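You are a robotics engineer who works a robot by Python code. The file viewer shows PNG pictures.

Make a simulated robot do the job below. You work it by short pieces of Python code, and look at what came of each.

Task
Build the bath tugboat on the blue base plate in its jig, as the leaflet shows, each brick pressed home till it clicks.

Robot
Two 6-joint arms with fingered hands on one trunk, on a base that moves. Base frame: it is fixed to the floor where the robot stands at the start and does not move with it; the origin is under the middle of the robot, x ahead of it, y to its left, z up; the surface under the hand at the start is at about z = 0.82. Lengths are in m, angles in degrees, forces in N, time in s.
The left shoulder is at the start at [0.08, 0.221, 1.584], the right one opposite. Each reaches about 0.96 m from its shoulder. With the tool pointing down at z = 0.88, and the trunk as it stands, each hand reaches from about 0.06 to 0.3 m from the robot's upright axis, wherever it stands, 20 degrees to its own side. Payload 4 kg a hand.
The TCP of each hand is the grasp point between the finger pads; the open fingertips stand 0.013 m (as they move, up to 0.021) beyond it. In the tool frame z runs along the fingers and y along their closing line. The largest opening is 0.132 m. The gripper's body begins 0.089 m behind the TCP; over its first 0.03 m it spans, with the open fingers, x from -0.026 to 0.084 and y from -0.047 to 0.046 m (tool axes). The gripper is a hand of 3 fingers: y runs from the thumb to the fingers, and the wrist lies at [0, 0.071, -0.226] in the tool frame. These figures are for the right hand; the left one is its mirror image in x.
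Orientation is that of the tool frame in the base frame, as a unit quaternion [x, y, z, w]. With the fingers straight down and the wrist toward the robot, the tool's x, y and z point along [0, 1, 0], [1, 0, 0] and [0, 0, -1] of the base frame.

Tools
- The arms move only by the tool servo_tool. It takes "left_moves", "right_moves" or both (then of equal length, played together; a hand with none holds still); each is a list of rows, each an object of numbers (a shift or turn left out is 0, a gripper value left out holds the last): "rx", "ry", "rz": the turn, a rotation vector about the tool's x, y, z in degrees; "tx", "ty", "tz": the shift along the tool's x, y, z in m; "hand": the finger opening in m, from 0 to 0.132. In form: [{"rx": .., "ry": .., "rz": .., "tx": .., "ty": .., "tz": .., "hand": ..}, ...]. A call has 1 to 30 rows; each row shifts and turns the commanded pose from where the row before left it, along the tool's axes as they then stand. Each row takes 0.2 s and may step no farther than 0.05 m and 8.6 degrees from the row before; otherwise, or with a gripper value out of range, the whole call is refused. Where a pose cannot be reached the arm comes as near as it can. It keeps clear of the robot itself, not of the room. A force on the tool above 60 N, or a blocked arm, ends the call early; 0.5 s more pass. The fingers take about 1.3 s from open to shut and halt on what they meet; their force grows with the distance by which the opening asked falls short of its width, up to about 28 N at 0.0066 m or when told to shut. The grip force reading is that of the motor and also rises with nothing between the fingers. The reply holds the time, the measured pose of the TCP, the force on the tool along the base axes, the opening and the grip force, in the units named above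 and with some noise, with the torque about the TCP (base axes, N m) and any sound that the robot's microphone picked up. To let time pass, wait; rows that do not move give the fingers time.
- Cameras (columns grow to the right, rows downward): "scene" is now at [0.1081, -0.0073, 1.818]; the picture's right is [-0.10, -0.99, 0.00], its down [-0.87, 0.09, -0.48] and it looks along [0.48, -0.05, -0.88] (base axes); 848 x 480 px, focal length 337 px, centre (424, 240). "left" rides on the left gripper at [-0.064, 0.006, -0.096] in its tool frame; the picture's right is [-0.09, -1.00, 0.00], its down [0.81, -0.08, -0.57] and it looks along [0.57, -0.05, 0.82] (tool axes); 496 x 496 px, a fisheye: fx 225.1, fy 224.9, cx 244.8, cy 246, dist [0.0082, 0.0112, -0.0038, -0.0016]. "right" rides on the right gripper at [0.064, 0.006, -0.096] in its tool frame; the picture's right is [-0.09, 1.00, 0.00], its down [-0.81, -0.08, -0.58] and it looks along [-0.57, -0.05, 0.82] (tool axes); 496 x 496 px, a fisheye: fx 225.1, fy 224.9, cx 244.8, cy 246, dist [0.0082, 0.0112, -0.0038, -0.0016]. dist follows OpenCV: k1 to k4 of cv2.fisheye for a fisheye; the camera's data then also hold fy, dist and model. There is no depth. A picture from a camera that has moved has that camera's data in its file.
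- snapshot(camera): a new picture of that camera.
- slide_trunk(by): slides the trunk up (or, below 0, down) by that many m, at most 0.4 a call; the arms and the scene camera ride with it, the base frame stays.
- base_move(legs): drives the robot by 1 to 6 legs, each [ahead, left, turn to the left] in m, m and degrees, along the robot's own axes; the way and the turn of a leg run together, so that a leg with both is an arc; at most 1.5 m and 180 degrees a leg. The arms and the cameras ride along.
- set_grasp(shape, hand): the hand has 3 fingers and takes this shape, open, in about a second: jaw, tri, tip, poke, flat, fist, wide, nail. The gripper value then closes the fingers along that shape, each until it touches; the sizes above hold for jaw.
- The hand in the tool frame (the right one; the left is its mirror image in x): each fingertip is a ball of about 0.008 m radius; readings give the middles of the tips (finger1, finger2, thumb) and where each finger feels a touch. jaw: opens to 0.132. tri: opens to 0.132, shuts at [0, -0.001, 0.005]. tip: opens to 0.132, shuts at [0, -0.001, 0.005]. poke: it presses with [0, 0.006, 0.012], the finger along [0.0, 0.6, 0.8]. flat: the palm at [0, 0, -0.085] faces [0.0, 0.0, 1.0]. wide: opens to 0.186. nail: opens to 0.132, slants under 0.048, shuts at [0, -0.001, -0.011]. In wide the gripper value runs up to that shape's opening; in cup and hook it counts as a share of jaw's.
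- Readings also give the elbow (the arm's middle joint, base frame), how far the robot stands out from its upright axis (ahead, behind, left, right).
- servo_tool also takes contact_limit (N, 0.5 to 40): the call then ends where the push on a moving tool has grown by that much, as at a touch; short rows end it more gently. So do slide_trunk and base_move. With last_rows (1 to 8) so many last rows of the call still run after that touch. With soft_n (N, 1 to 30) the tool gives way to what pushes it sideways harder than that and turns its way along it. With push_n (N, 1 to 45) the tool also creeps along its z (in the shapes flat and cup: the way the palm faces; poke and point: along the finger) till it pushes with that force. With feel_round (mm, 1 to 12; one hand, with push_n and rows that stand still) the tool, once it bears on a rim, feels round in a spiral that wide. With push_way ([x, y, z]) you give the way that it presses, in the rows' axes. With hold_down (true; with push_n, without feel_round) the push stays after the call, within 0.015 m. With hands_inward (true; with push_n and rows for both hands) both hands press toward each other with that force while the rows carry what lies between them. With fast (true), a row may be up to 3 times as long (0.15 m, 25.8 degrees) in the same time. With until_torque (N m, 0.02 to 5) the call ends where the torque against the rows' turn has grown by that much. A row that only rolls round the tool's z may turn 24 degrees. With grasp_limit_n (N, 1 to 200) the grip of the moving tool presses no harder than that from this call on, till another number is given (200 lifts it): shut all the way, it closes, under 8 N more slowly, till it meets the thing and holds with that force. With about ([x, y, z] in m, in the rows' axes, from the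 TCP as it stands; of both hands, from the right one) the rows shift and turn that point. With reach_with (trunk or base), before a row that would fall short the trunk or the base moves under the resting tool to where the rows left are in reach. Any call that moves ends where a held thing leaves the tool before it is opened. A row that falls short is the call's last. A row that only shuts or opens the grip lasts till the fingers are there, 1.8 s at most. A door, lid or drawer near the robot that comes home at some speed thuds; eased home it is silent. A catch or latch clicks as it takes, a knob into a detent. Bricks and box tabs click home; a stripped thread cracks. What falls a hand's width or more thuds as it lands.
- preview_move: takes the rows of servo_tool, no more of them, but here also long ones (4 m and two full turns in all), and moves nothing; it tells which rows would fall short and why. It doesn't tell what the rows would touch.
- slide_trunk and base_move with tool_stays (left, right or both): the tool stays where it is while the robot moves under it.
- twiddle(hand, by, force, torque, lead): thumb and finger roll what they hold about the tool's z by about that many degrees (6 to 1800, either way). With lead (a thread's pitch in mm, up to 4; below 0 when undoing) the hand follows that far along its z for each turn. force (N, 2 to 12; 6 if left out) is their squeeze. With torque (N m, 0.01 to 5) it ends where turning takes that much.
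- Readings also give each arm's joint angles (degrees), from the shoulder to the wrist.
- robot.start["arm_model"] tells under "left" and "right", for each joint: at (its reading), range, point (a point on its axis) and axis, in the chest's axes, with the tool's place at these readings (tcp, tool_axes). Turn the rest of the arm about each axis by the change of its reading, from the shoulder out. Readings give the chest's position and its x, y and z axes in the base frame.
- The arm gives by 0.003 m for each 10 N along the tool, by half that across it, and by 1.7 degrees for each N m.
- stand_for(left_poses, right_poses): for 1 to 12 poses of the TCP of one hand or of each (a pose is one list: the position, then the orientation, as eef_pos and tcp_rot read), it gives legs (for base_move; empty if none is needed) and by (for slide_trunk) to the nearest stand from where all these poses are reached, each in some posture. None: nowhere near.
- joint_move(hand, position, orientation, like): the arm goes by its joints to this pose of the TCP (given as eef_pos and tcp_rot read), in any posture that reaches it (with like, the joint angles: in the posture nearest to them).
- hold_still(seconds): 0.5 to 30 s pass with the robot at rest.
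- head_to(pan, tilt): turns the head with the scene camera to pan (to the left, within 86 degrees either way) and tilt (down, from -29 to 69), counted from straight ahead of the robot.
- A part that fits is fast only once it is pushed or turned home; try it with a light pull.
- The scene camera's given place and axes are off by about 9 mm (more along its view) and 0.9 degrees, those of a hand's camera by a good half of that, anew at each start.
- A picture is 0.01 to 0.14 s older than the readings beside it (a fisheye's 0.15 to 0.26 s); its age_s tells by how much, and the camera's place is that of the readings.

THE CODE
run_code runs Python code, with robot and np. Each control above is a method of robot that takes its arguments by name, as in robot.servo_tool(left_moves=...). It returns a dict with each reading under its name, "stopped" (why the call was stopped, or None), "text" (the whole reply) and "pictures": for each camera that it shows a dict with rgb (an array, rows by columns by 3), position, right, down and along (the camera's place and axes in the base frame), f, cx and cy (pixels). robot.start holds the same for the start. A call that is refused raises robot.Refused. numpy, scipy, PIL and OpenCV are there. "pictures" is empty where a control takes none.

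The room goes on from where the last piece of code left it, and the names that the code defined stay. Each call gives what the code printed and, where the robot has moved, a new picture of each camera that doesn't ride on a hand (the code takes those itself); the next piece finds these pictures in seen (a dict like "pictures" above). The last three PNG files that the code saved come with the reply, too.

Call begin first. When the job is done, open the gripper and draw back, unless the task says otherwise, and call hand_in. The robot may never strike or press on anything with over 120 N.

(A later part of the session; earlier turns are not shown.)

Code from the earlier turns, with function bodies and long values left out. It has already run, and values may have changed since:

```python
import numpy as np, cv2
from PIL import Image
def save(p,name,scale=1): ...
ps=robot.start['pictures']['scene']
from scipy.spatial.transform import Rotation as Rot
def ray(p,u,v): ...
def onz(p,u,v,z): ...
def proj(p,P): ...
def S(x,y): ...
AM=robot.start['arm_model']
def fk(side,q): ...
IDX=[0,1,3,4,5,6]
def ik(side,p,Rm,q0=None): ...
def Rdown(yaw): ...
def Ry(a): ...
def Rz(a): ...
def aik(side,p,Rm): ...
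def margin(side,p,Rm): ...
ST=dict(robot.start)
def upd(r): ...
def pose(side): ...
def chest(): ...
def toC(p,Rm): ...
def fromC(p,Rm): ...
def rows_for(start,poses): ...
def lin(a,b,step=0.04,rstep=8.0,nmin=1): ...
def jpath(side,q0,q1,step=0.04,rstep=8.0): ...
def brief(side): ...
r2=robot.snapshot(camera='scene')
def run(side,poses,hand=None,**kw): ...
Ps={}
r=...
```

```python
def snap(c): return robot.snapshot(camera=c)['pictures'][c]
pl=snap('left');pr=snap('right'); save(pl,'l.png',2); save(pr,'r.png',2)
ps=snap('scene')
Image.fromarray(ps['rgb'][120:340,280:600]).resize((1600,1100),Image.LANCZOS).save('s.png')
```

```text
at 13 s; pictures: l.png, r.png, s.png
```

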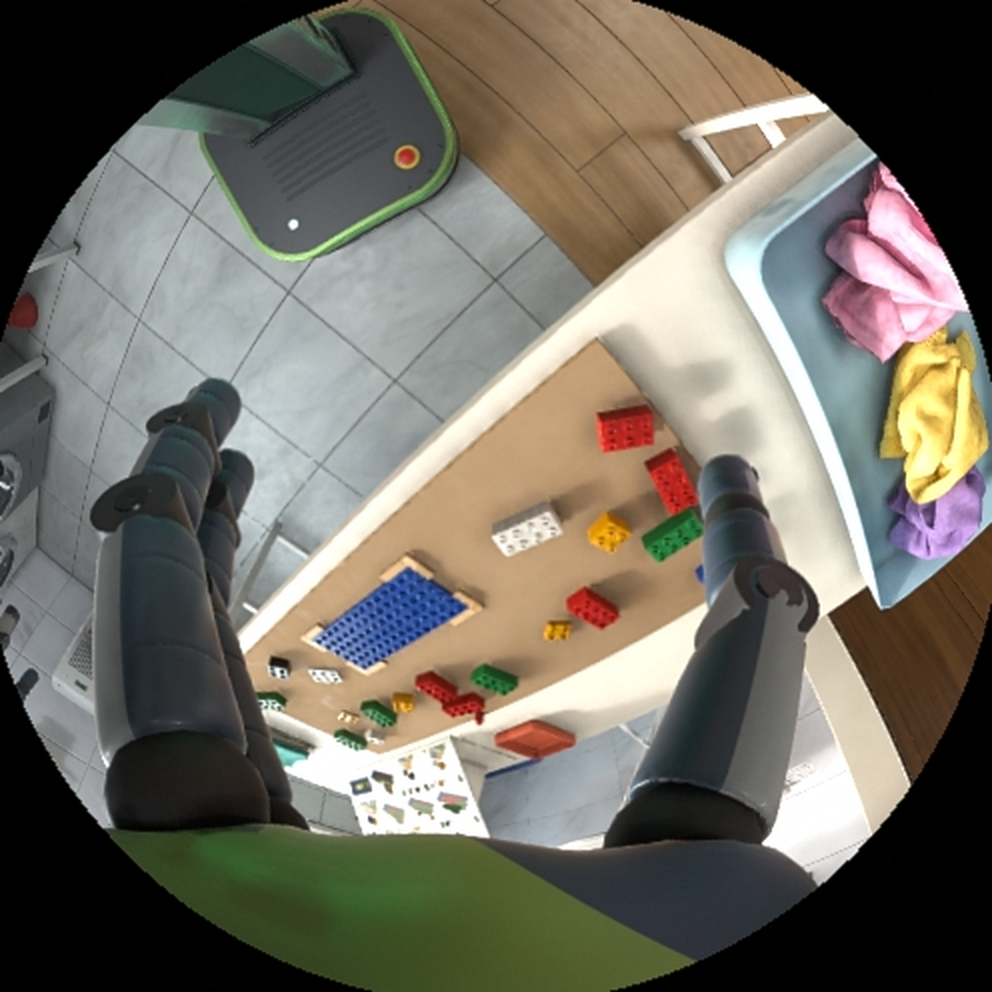

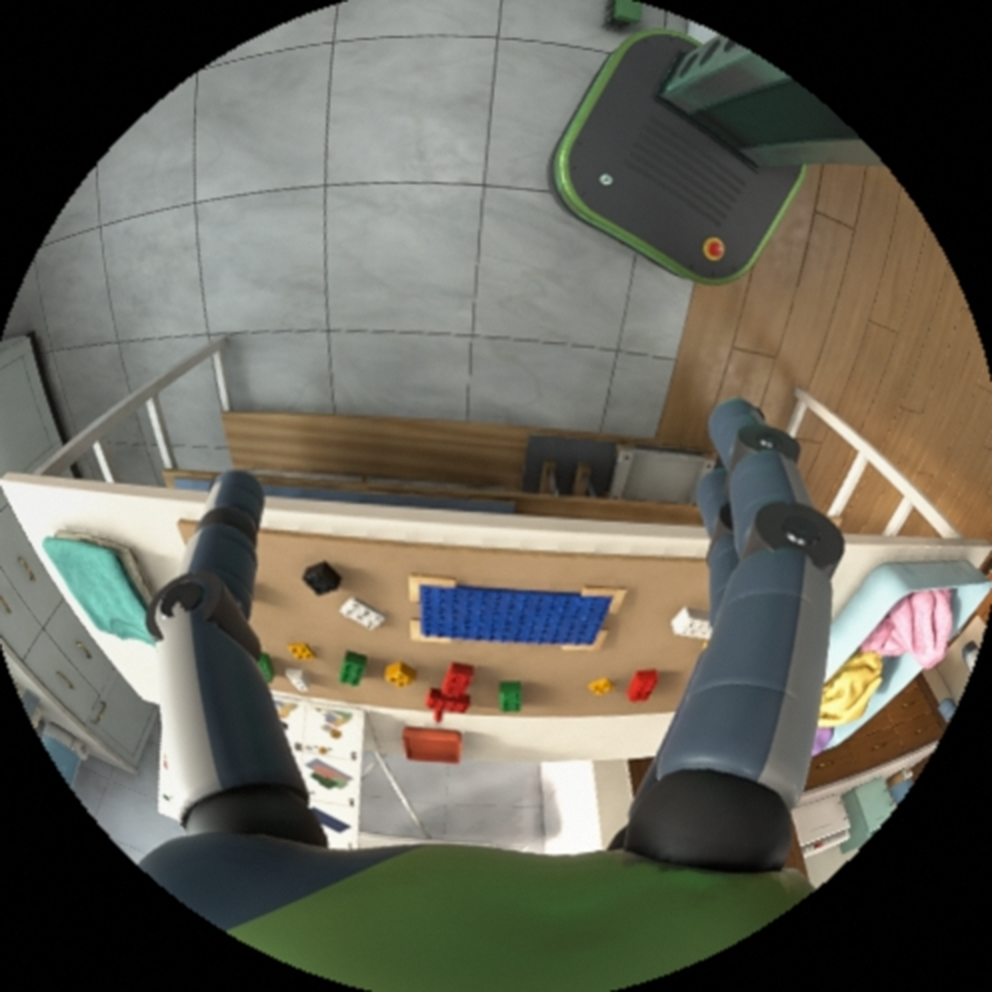

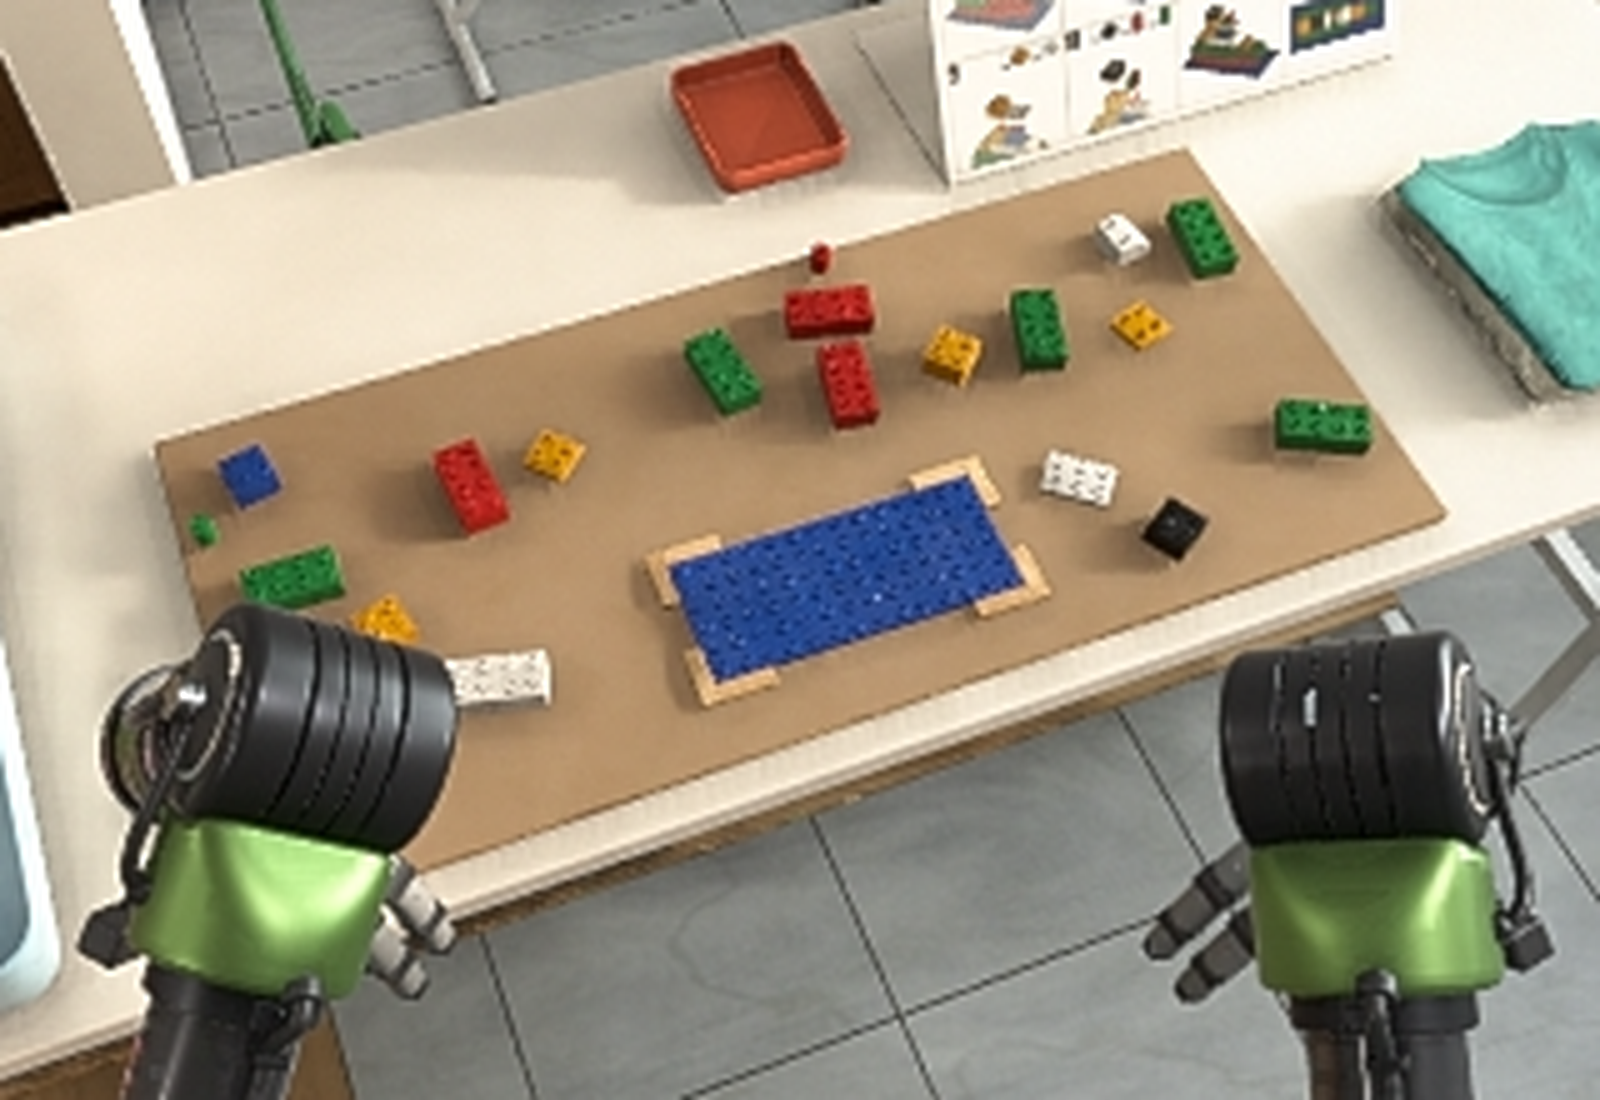

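```python
print('green',onz(pr,312,8,0.03).round(3),onz(pr,305,12,0.0).round(3),onz(pr,320,12,0.0).round(3))
print('shelf',onz(pr,113,207,0.1).round(3),onz(pr,260,216,0.1).round(3))
print('legs',onz(pr,112,171,0.0).round(3),onz(pr,401,196,0.0).round(3))
for uv in[(278,88),(290,108),(355,141),(402,88),(325,16)]: print('base',onz(pr,*uv,0.25).round(3))
def S2(x,y): return (280+x/5-0.4,120+y/5-0.4)
for n,(x,y) in dict(p1=(668,563),p2=(968,475),p3=(1028,582),p4=(718,682),redround=(820,262),gFR=(1203,245),gR=(1322,432),blue=(248,480),wsl=(1122,243),m1=(155,443),m2=(1187,148),m3=(1447,515)).items(): print(n,onz(ps,*S2(x,y),0.828).round(3))
```

```text
green [-0.307 -0.242  0.03 ] [-0.28  -0.259  0.   ] [-0.326 -0.197  0.   ]
shelf [ 1.09  -0.806  0.1  ] [0.808 0.01  0.1  ]
legs [ 0.918 -0.896  0.   ] [0.299 0.81  0.   ]
base [ 0.199 -0.217  0.25 ]
base [ 0.25  -0.139  0.25 ]
base [0.226 0.175 0.25 ]
base [-0.122  0.245  0.25 ]
base [-0.184 -0.194  0.25 ]
p1 [0.708 0.038 0.828]
p2 [ 0.782 -0.174  0.828]
p3 [ 0.693 -0.209  0.828]
p4 [0.616 0.003 0.828]
redround [ 0.979 -0.074  0.828]
gFR [ 0.997 -0.371  0.828]
gR [ 0.819 -0.432  0.828]
blue [0.777 0.337 0.828]
wsl [ 0.999 -0.309  0.828]
m1 [0.809 0.408 0.828]
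m2 [ 1.099 -0.373  0.828]
m3 [ 0.748 -0.507  0.828]
at 13 s; pictures: none, as the robot has not moved
```

```python
r=upd(robot.base_move(legs=[[0.18,0,0],[0,0,19.7],[0.03,-0.253,0]])); print(r['text'])
```

```text
time: 17.2
left_eef_pos: [0.5838, 0.0938, 1.0917]
left_tcp_rot: [0.997, -0.082, 0.002, 0.001]
left_force: [-0.3, -0.2, -0.3]
left_torque: [0.02, -0.01, 0.0]
left_opening: 0.132
left_grip_force: 0.2
left_shape: jaw
left_fingertips: [[-0.0122, 0.0739, 0.0046], [0.0119, 0.0734, 0.0048], [-0.0006, -0.075, 0.0039]]
left_joint angles: [-17.7, -13.9, 0.0, 128.3, -39.9, -100.9, -114.7]
left_elbow: [0.2442, 0.0027, 1.2101]
right_eef_pos: [0.7458, -0.3476, 1.0827]
right_tcp_rot: [-0.426, 0.905, -0.002, 0.005]
right_force: [-0.1, -0.8, -0.5]
right_torque: [-0.02, -0.02, -0.03]
right_opening: 0.1317
right_grip_force: 0.1
right_shape: jaw
right_fingertips: [[0.0117, 0.074, 0.0054], [-0.012, 0.0745, 0.0047], [-0.0006, -0.0751, 0.004]]
right_joint angles: [-2.5, -16.8, 0.0, 128.9, -34.9, -90.4, -124.2]
right_elbow: [0.3839, -0.4366, 1.2164]
trunk travel left (down, up): [-0.837, 0.003]
robot x, y, heading: [0.2984, -0.2297, 19.9]
stands out: [0.43, 0.29, 0.316, 0.347]
chest position: [0.2996, -0.2229, 1.5844]
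chest axes: [[0.937, 0.3493, -0.0009], [-0.3493, 0.937, -0.0031], [-0.0003, 0.0032, 1.0]]
head pan, tilt: [0.1, 59.9]
at 17 s; pictures: scene
```

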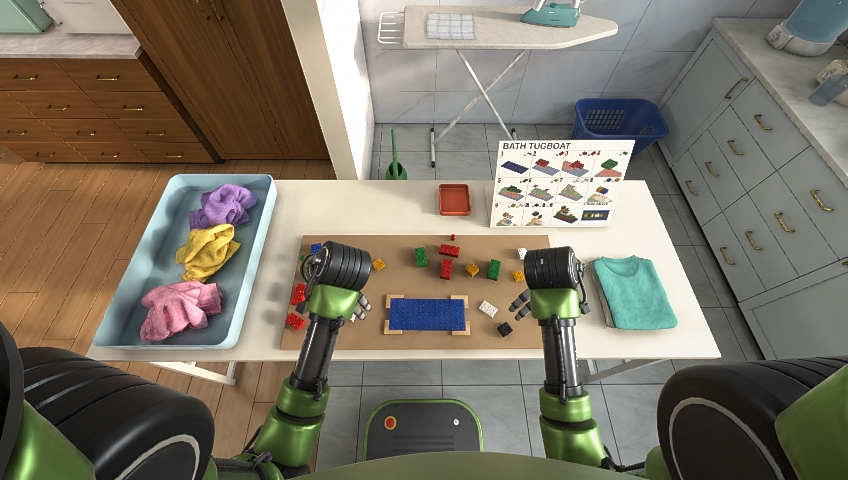

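```python
ps2=seen['scene']
def tri(obs):
    A=np.zeros((3,3));b=np.zeros(3)
    for p,u,v in obs:
        d=ray(p,u,v); M=np.eye(3)-np.outer(d,d); A+=M; b+=M@p['position']
    return np.linalg.solve(A,b)
TL=tri([(ps,461,74.5),(ps2,498.5,141)]);TR=tri([(ps,562,51),(ps2,635,140)]);BL=tri([(ps,470,157),(ps2,490,226)]);BR=tri([(ps,558,131.5),(ps2,615,227)])
print(TL,TR,BL,BR); print(onz(ps2,490,226,.82),onz(ps2,615,227,.82))
Image.fromarray(ps2['rgb'][130:240,475:650]).resize((1400,880),Image.LANCZOS).save('s.png')
```

```text
[ 1.1992871  -0.12913041  1.08473052] [ 1.38122814 -0.52875141  1.06087903] [ 1.08351285 -0.18489992  0.80143294] [ 1.30509722 -0.62386915  0.72769274]
[ 1.07182178 -0.18377205  0.82      ] [ 1.22258296 -0.59574356  0.82      ]
at 17 s; pictures: s.png
```

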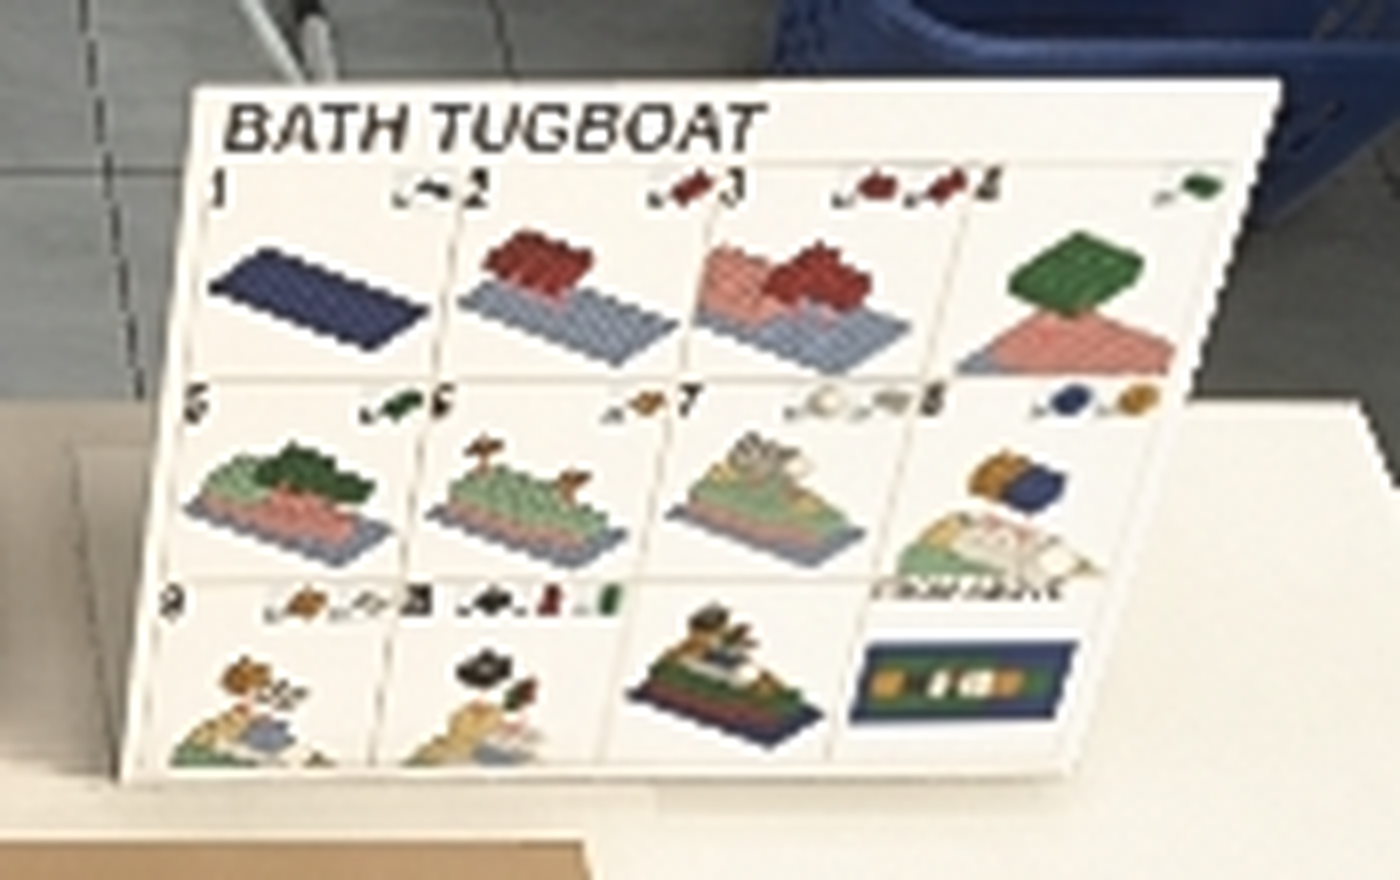

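```python
BL=np.array([1.072,-0.184,0.82]);BR=np.array([1.222,-0.596,0.82])
eu=(BR-BL)/np.linalg.norm(BR-BL); Xt=np.array([-eu[1],eu[0],0]); print(Xt)
lean=np.radians(26); ev=Xt*np.sin(lean)+np.array([0,0,np.cos(lean)]); en=np.cross(eu,ev); print(en)
CAMR=np.array([0.064,0.006,-0.096])
def leafpose(u,v,d,extra=0,roll=0):
    z=-en; x=-ev; y=np.cross(z,x); Rm=np.stack([x,y,z],1)@Rot.from_euler('z',roll,degrees=True).as_matrix()@Ry(np.radians(extra))
    cam=BL+eu*u+ev*v+en*d
    return cam-Rm@CAMR,Rm
print(leafpose(.2,.15,.2,20))
for dz in (0,0.1,0.2):
  for v in (0.05,0.14,0.23):
    s=''
    for u in (0.06,0.17,0.27,0.38):
        p,Rm=leafpose(u,v,0.13); m,q=margin('right',*toC(p+[0,0,dz],Rm)); s+=' %4d'%m
    print(dz,v,s,None if q is None else q.round(0))
```

```text
[0.93966017 0.34210929 0.        ]
[-0.84456097 -0.30748579  0.43837115]
(array([ 1.14127345, -0.37800727,  1.01789485]), array([[-0.67593496, -0.34210929,  0.6527428 ],
       [-0.24609283,  0.93966017,  0.23764908],
       [-0.69465837,  0.        , -0.7193398 ]]))
0 0.05   -99  -99  -99  -99 None
0 0.14    38   31  -99  -99 None
0 0.23    48   44   27  -99 None
0.1 0.05    58   54   43  -99 None
0.1 0.14    66   62   52   26 [ 32.  45.   0.  28. -72. -11. -32.]
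0.1 0.23    63   65   56   33 [ 30.  49.   0.  35. -41. -19. -63.]
0.2 0.05    65   68   68   51 [ 34.  33.   0.  53. -28. -18. -77.]
0.2 0.14    59   66   70   54 [ 32.  39.   0.  56. -23. -28. -83.]
0.2 0.23    54   62   69   52 [ 30.  48.   0.  55. -22. -34. -84.]
at 17 s; pictures: none, as the robot has not moved
```

```python
def check(side,poses):
    ms=[];qs=[]
    for P in poses:
        m,q=margin(side,*toC(*P)); ms.append(m); qs.append(q)
    return np.array(ms),qs
def goto(side,p,Rm,hand=None,step=0.04,rstep=8,minm=1.0,**kw):
    P=lin(pose(side),(np.array(p,float),Rm),step,rstep)
    ms,qs=check(side,P)
    if ms.min()<minm: raise RuntimeError('margin %s'%ms.round(0))
    qq=np.array([ST[side+'_joint angles']]+qs)
    if np.abs(np.diff(qq,axis=0)).max()>45: raise RuntimeError('jump %s'%qq.round(0))
    return run(side,P,hand,**kw)
r=upd(robot.slide_trunk(by=-0.13)); brief('left');brief('right')
goto('right',*leafpose(0.2,0.17,0.24)); brief('right')
def still(s=0.5): return upd(robot.hold_still(seconds=s))
still()
LP=[snap('right')]; save(LP[-1],'r.png',2)
```

```text
left t 19.5 p [0.585  0.0895 0.9628] yaw -99.4 z [ 0.004  0.004 -1.   ] F [-0.7, -0.2, 0.1] open 0.132 grip 0.1 q [-17.8, -13.9, 0.0, 128.3, -39.9, -100.9, -114.6] stopped None
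right t 19.5 p [ 0.7475 -0.3494  0.9529] yaw 140.3 z [ 0.01   0.002 -1.   ] F [0.4, -0.2, -0.5] open 0.1317 grip 0.1 q [-2.5, -16.8, 0.0, 129.0, -34.9, -90.4, -124.3] stopped None
right t 22.3 p [ 1.1183 -0.3899  1.092 ] yaw 109.7 z [ 0.845  0.306 -0.44 ] F [-0.8, 0.7, -0.4] open 0.1317 grip 0.1 q [18.6, 12.8, 0.0, 99.7, -31.8, -48.9, -76.1] stopped None
at 23 s; pictures: scene, r.png
```

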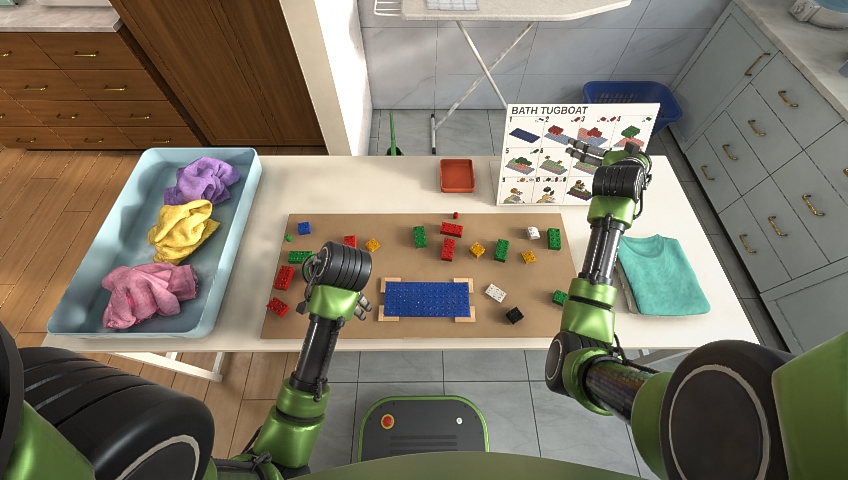

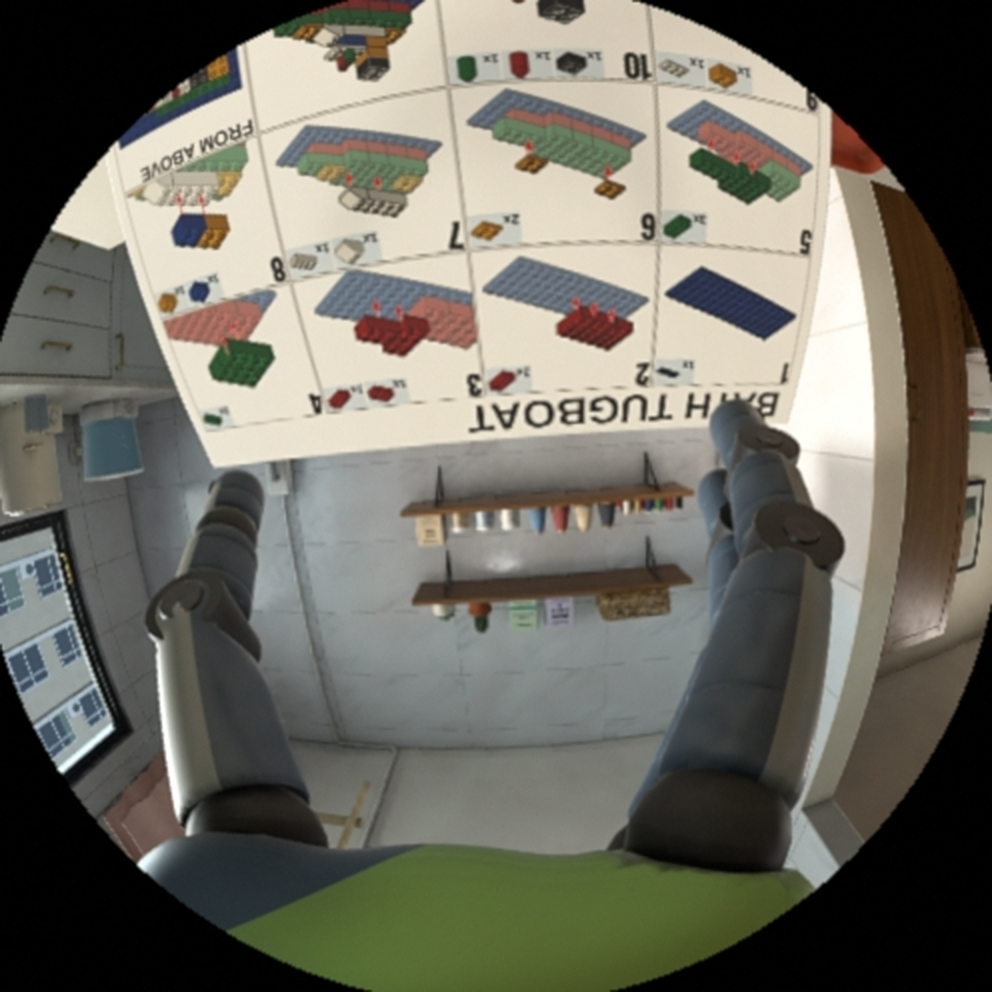

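```python
def warp(p,O,ex,ey,w,h,res,interp=cv2.INTER_CUBIC):
    # image whose top-left is O, columns along ex, rows along ey
    X,Y=np.meshgrid((np.arange(int(w/res))+.5)*res,(np.arange(int(h/res))+.5)*res)
    uv=proj(p,O+X[...,None]*ex+Y[...,None]*ey).astype(np.float32)
    return cv2.remap(p['rgb'],uv[...,0],uv[...,1],interp)
for u,v in((0.32,0.13),(0.1,0.13)):
    goto('right',*leafpose(u,v,0.22,10)); still(); LP.append(snap('right'))
W=[warp(p,BL-eu*0.02+ev*0.34,eu,-ev,0.48,0.36,0.0005) for p in LP]
for i,w in enumerate(W): Image.fromarray(w).save('w%d.png'%i)
```

```text
at 27 s; pictures: scene, w0.png, w1.png, w2.png
```

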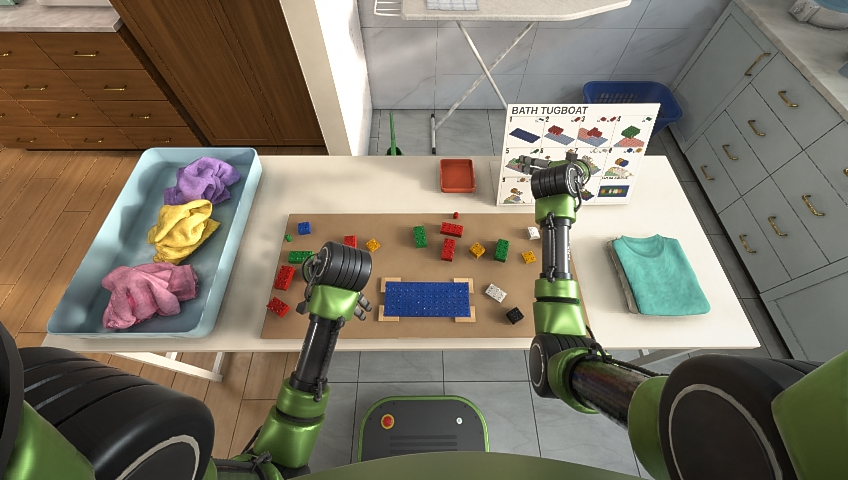

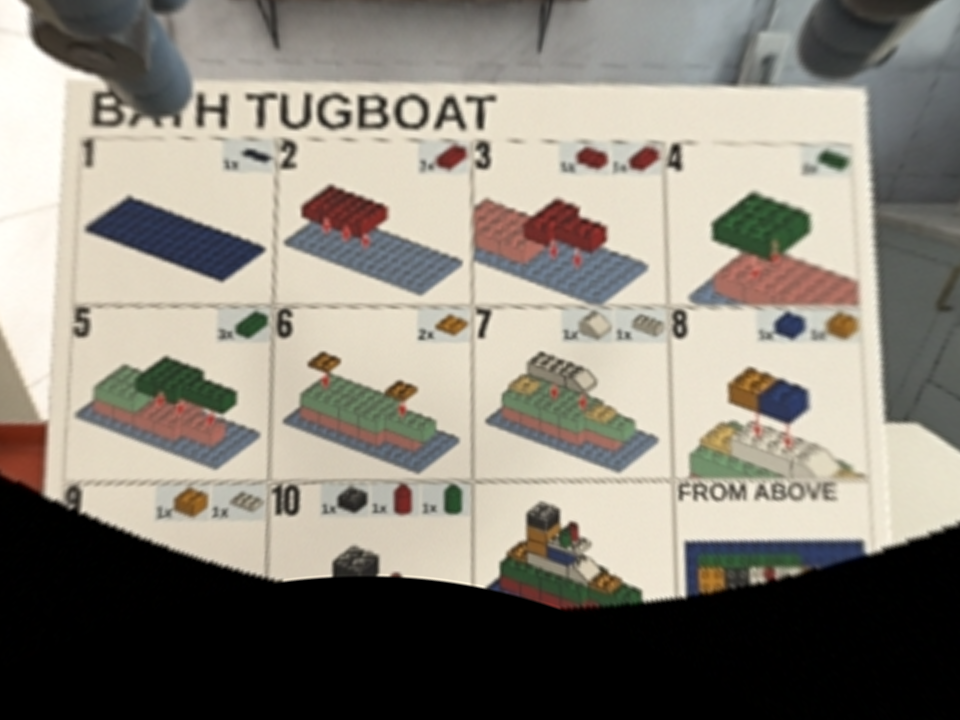

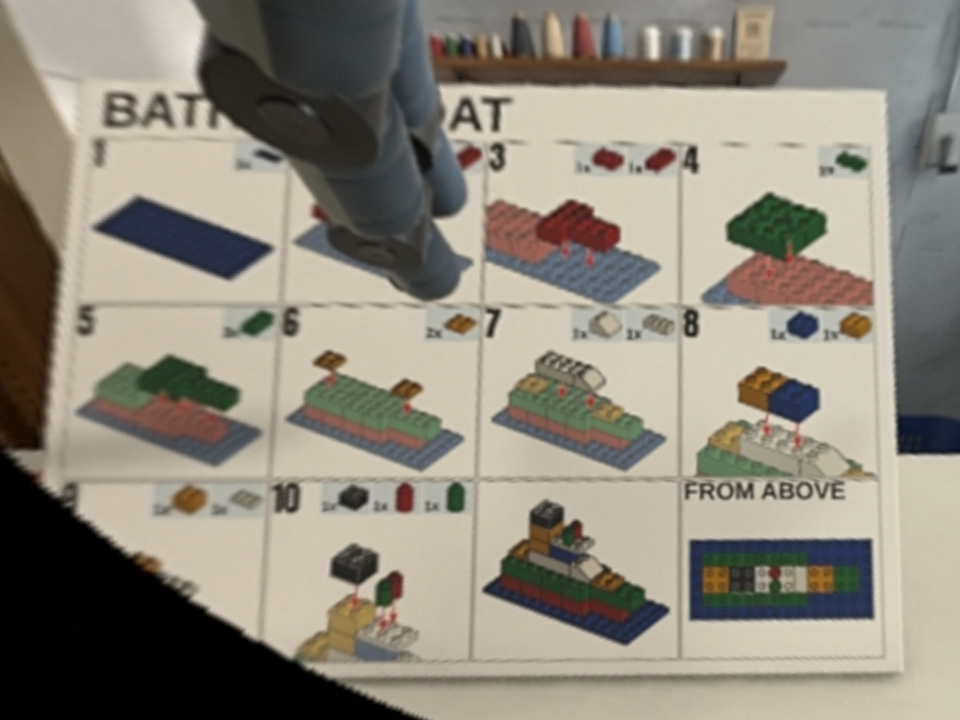

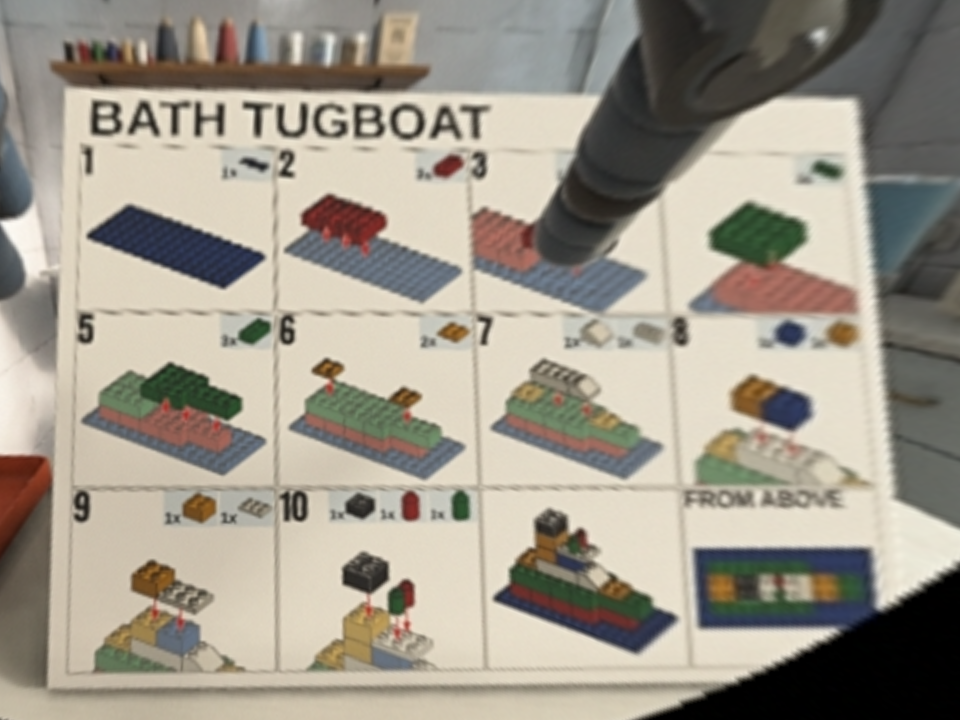

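```python
O=BL-eu*0.02+ev*0.34
J=[[(273,305),(282,303),(275,312)],[(473,305),(481,305),(475,314)],[(669,307),(681,307),(671,316)],[(270,481),(270,479),(277,488)],[(473,481),(476,479),(482,488)],[(675,481),(682,479),(686,487)],[(868,90),(885,92),(858,98)],[(68,81),(83,80),(65,89)]]
PJ=[]
for j in J:
    P=tri([(p,*proj(p,O+eu*x*0.0005-ev*y*0.0005)) for p,(x,y) in zip(LP,j)]); PJ.append([(P-BL)@eu,(P-BL)@ev,(P-BL)@en])
PJ=np.array(PJ); print(PJ.round(4))
c=np.linalg.lstsq(np.c_[np.ones(len(PJ)),PJ[:,:2]],PJ[:,2],rcond=None)[0]; print(c)
```

```text
[[ 0.1169  0.1874 -0.0036]
 [ 0.2183  0.1866 -0.0033]
 [ 0.3195  0.186  -0.0055]
 [ 0.1175  0.0994  0.0036]
 [ 0.2181  0.0992  0.0026]
 [ 0.3198  0.0989  0.0008]
 [ 0.4276  0.3021 -0.0133]
 [ 0.0072  0.3057 -0.0107]]
[ 0.01102027 -0.00855681 -0.07007427]
at 27 s; pictures: none, as the robot has not moved
```

```python
BL=BL+en*c[0]; eu=eu+en*c[1]; ev=ev+en*c[2]; eu/=np.linalg.norm(eu); ev-=eu*(ev@eu); ev/=np.linalg.norm(ev); en=np.cross(eu,ev); print(BL,eu,ev,en)
PAN={}
def panel_uv(i):
    r_,c_=divmod(i,4); return 0.067+0.101*c_, 0.230-0.0875*r_
def panel(i):
    u,v=panel_uv(i)
    goto('right',*leafpose(u,v-0.005,0.14,0),step=0.03); still()
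    PAN[i]=[snap('right') for k in range(3)]
    ims=[warp(p,BL+eu*(u-0.056)+ev*(v+0.05),eu,-ev,0.112,0.1,0.00011).astype(float) for p in PAN[i]]
    im=np.mean(ims,0); im=np.clip((im/np.percentile(im,80))**0.8*245,0,255).astype(np.uint8)
    Image.fromarray(im).save('pan%d.png'%(i+1))
for i in (0,1,2): panel(i)
brief('right')
```

```text
[ 1.06269271 -0.18738858  0.82483097] [ 0.34932324 -0.93699477 -0.00375092] [0.46974063 0.17165858 0.86595443] [-0.81075089 -0.30425997  0.50010885]
right t 33.7 p [ 1.2608 -0.41    1.0972] yaw 111.0 z [ 0.809  0.311 -0.499] F [0.1, 0.0, 0.0] open 0.1317 grip 0.0 q [21.0, 37.0, 0.0, 65.1, -32.6, -41.1, -75.4] stopped None
at 34 s; pictures: scene, pan1.png, pan2.png, pan3.png
```

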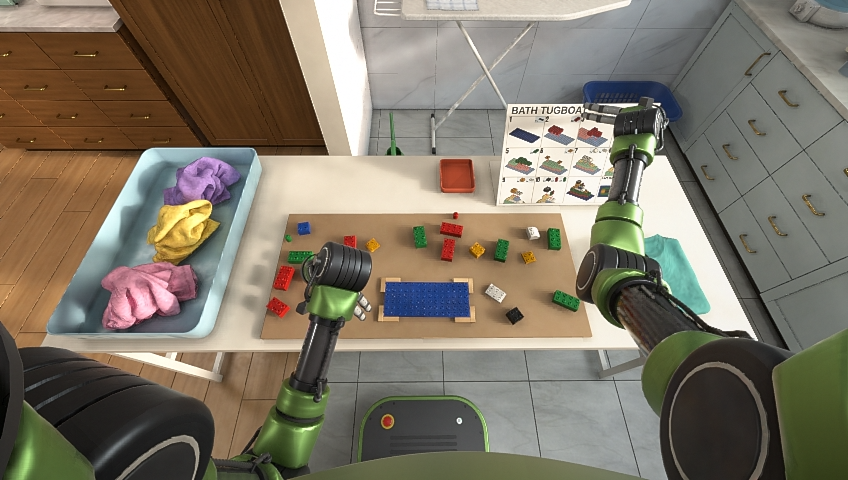

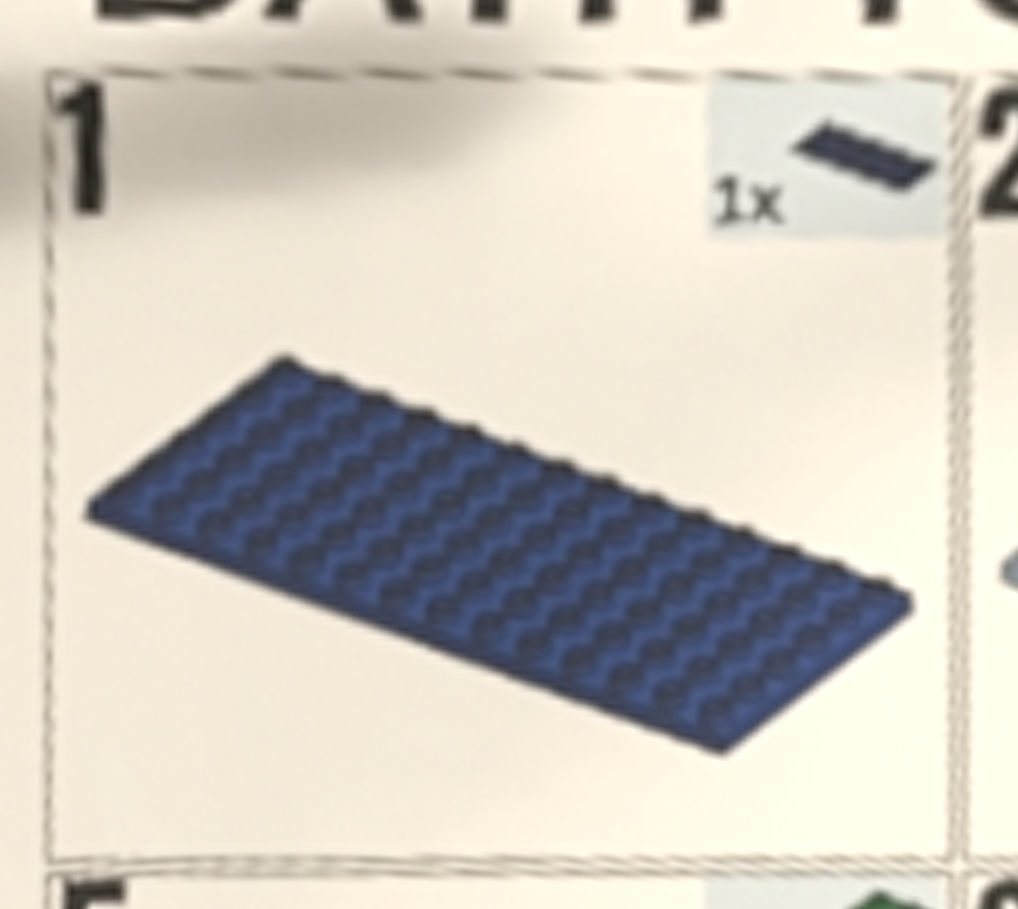

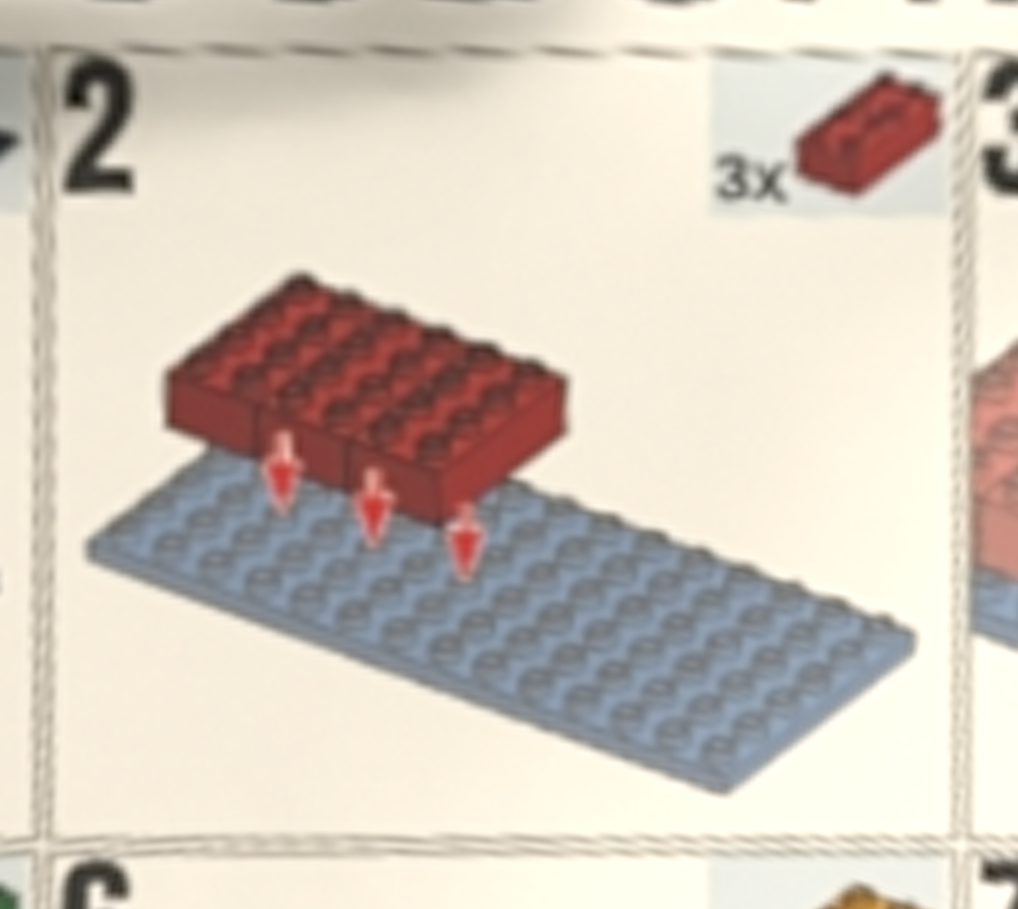

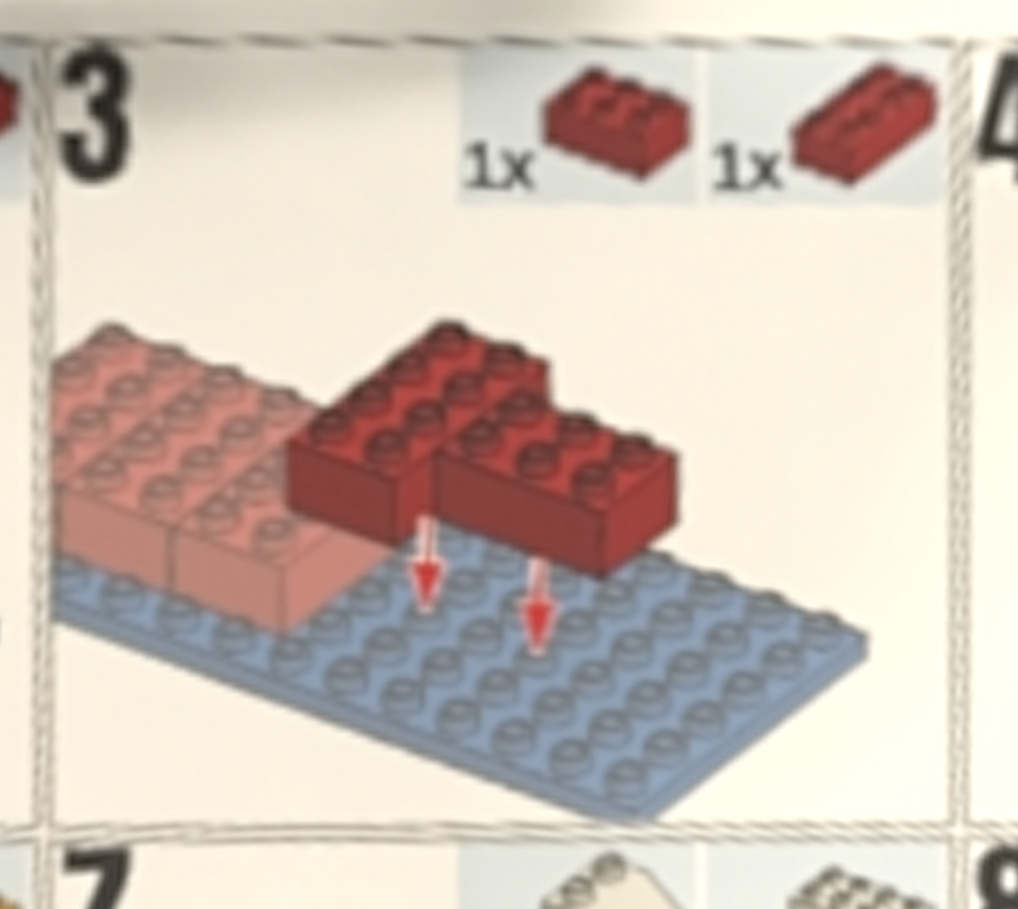

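```python
for i in (3,7,6): panel(i)
brief('right')
```

```text
right t 39.8 p [ 1.2151 -0.4218  1.0179] yaw 110.5 z [ 0.809  0.305 -0.501] F [-1.0, -0.1, -0.2] open 0.1317 grip 0.0 q [22.1, 28.2, 0.0, 66.5, -37.2, -34.7, -69.4] stopped None
at 40 s; pictures: scene, pan4.png, pan8.png, pan7.png
```

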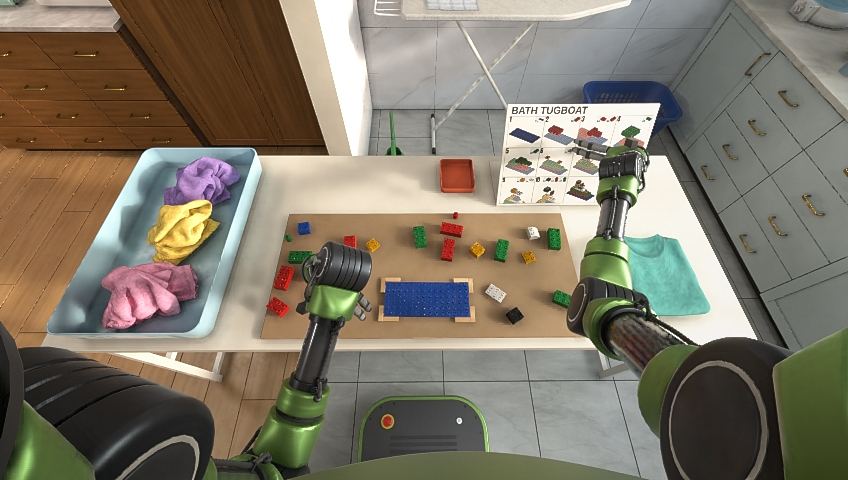

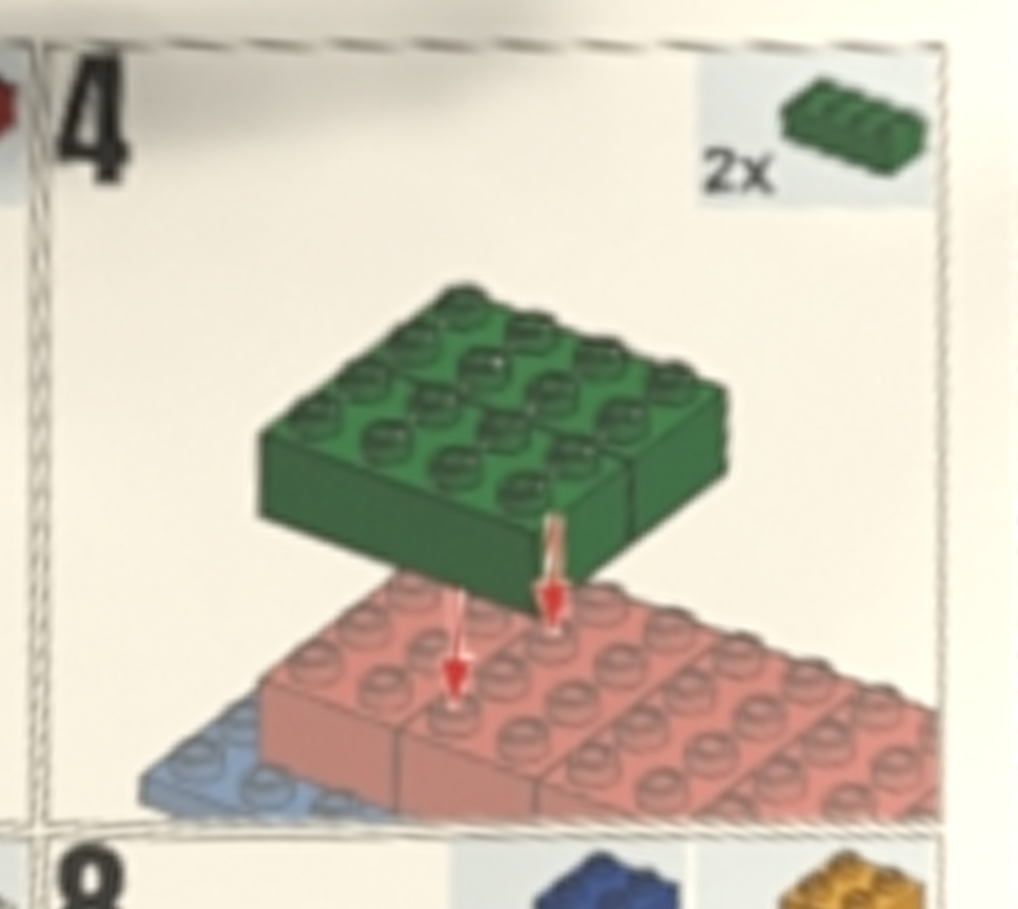

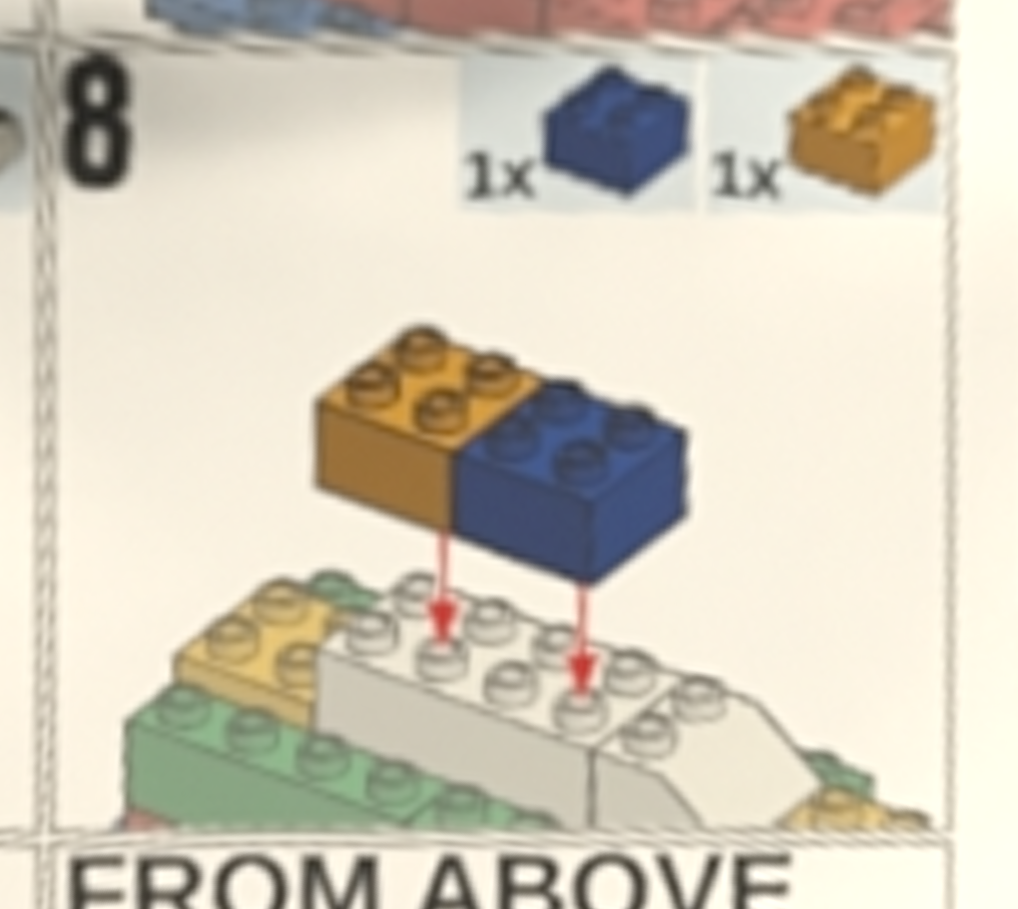

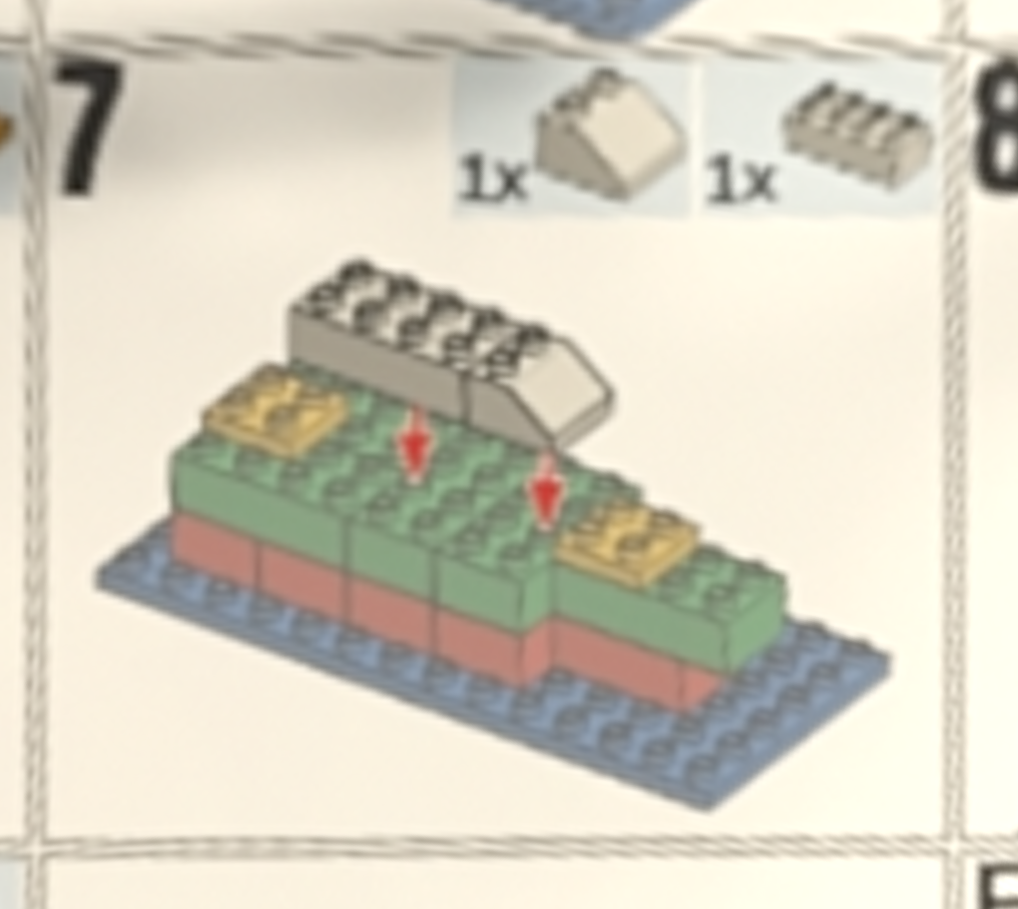

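```python
for i in (5,4,8): panel(i)
brief('right')
```

```text
right t 45.9 p [ 1.1067 -0.2491  0.944 ] yaw 110.5 z [ 0.811  0.304 -0.499] F [-0.4, -0.9, -0.2] open 0.1317 grip 0.0 q [1.3, 14.6, 0.0, 74.6, -59.1, -46.9, -41.8] stopped None
at 46 s; pictures: scene, pan6.png, pan5.png, pan9.png
```

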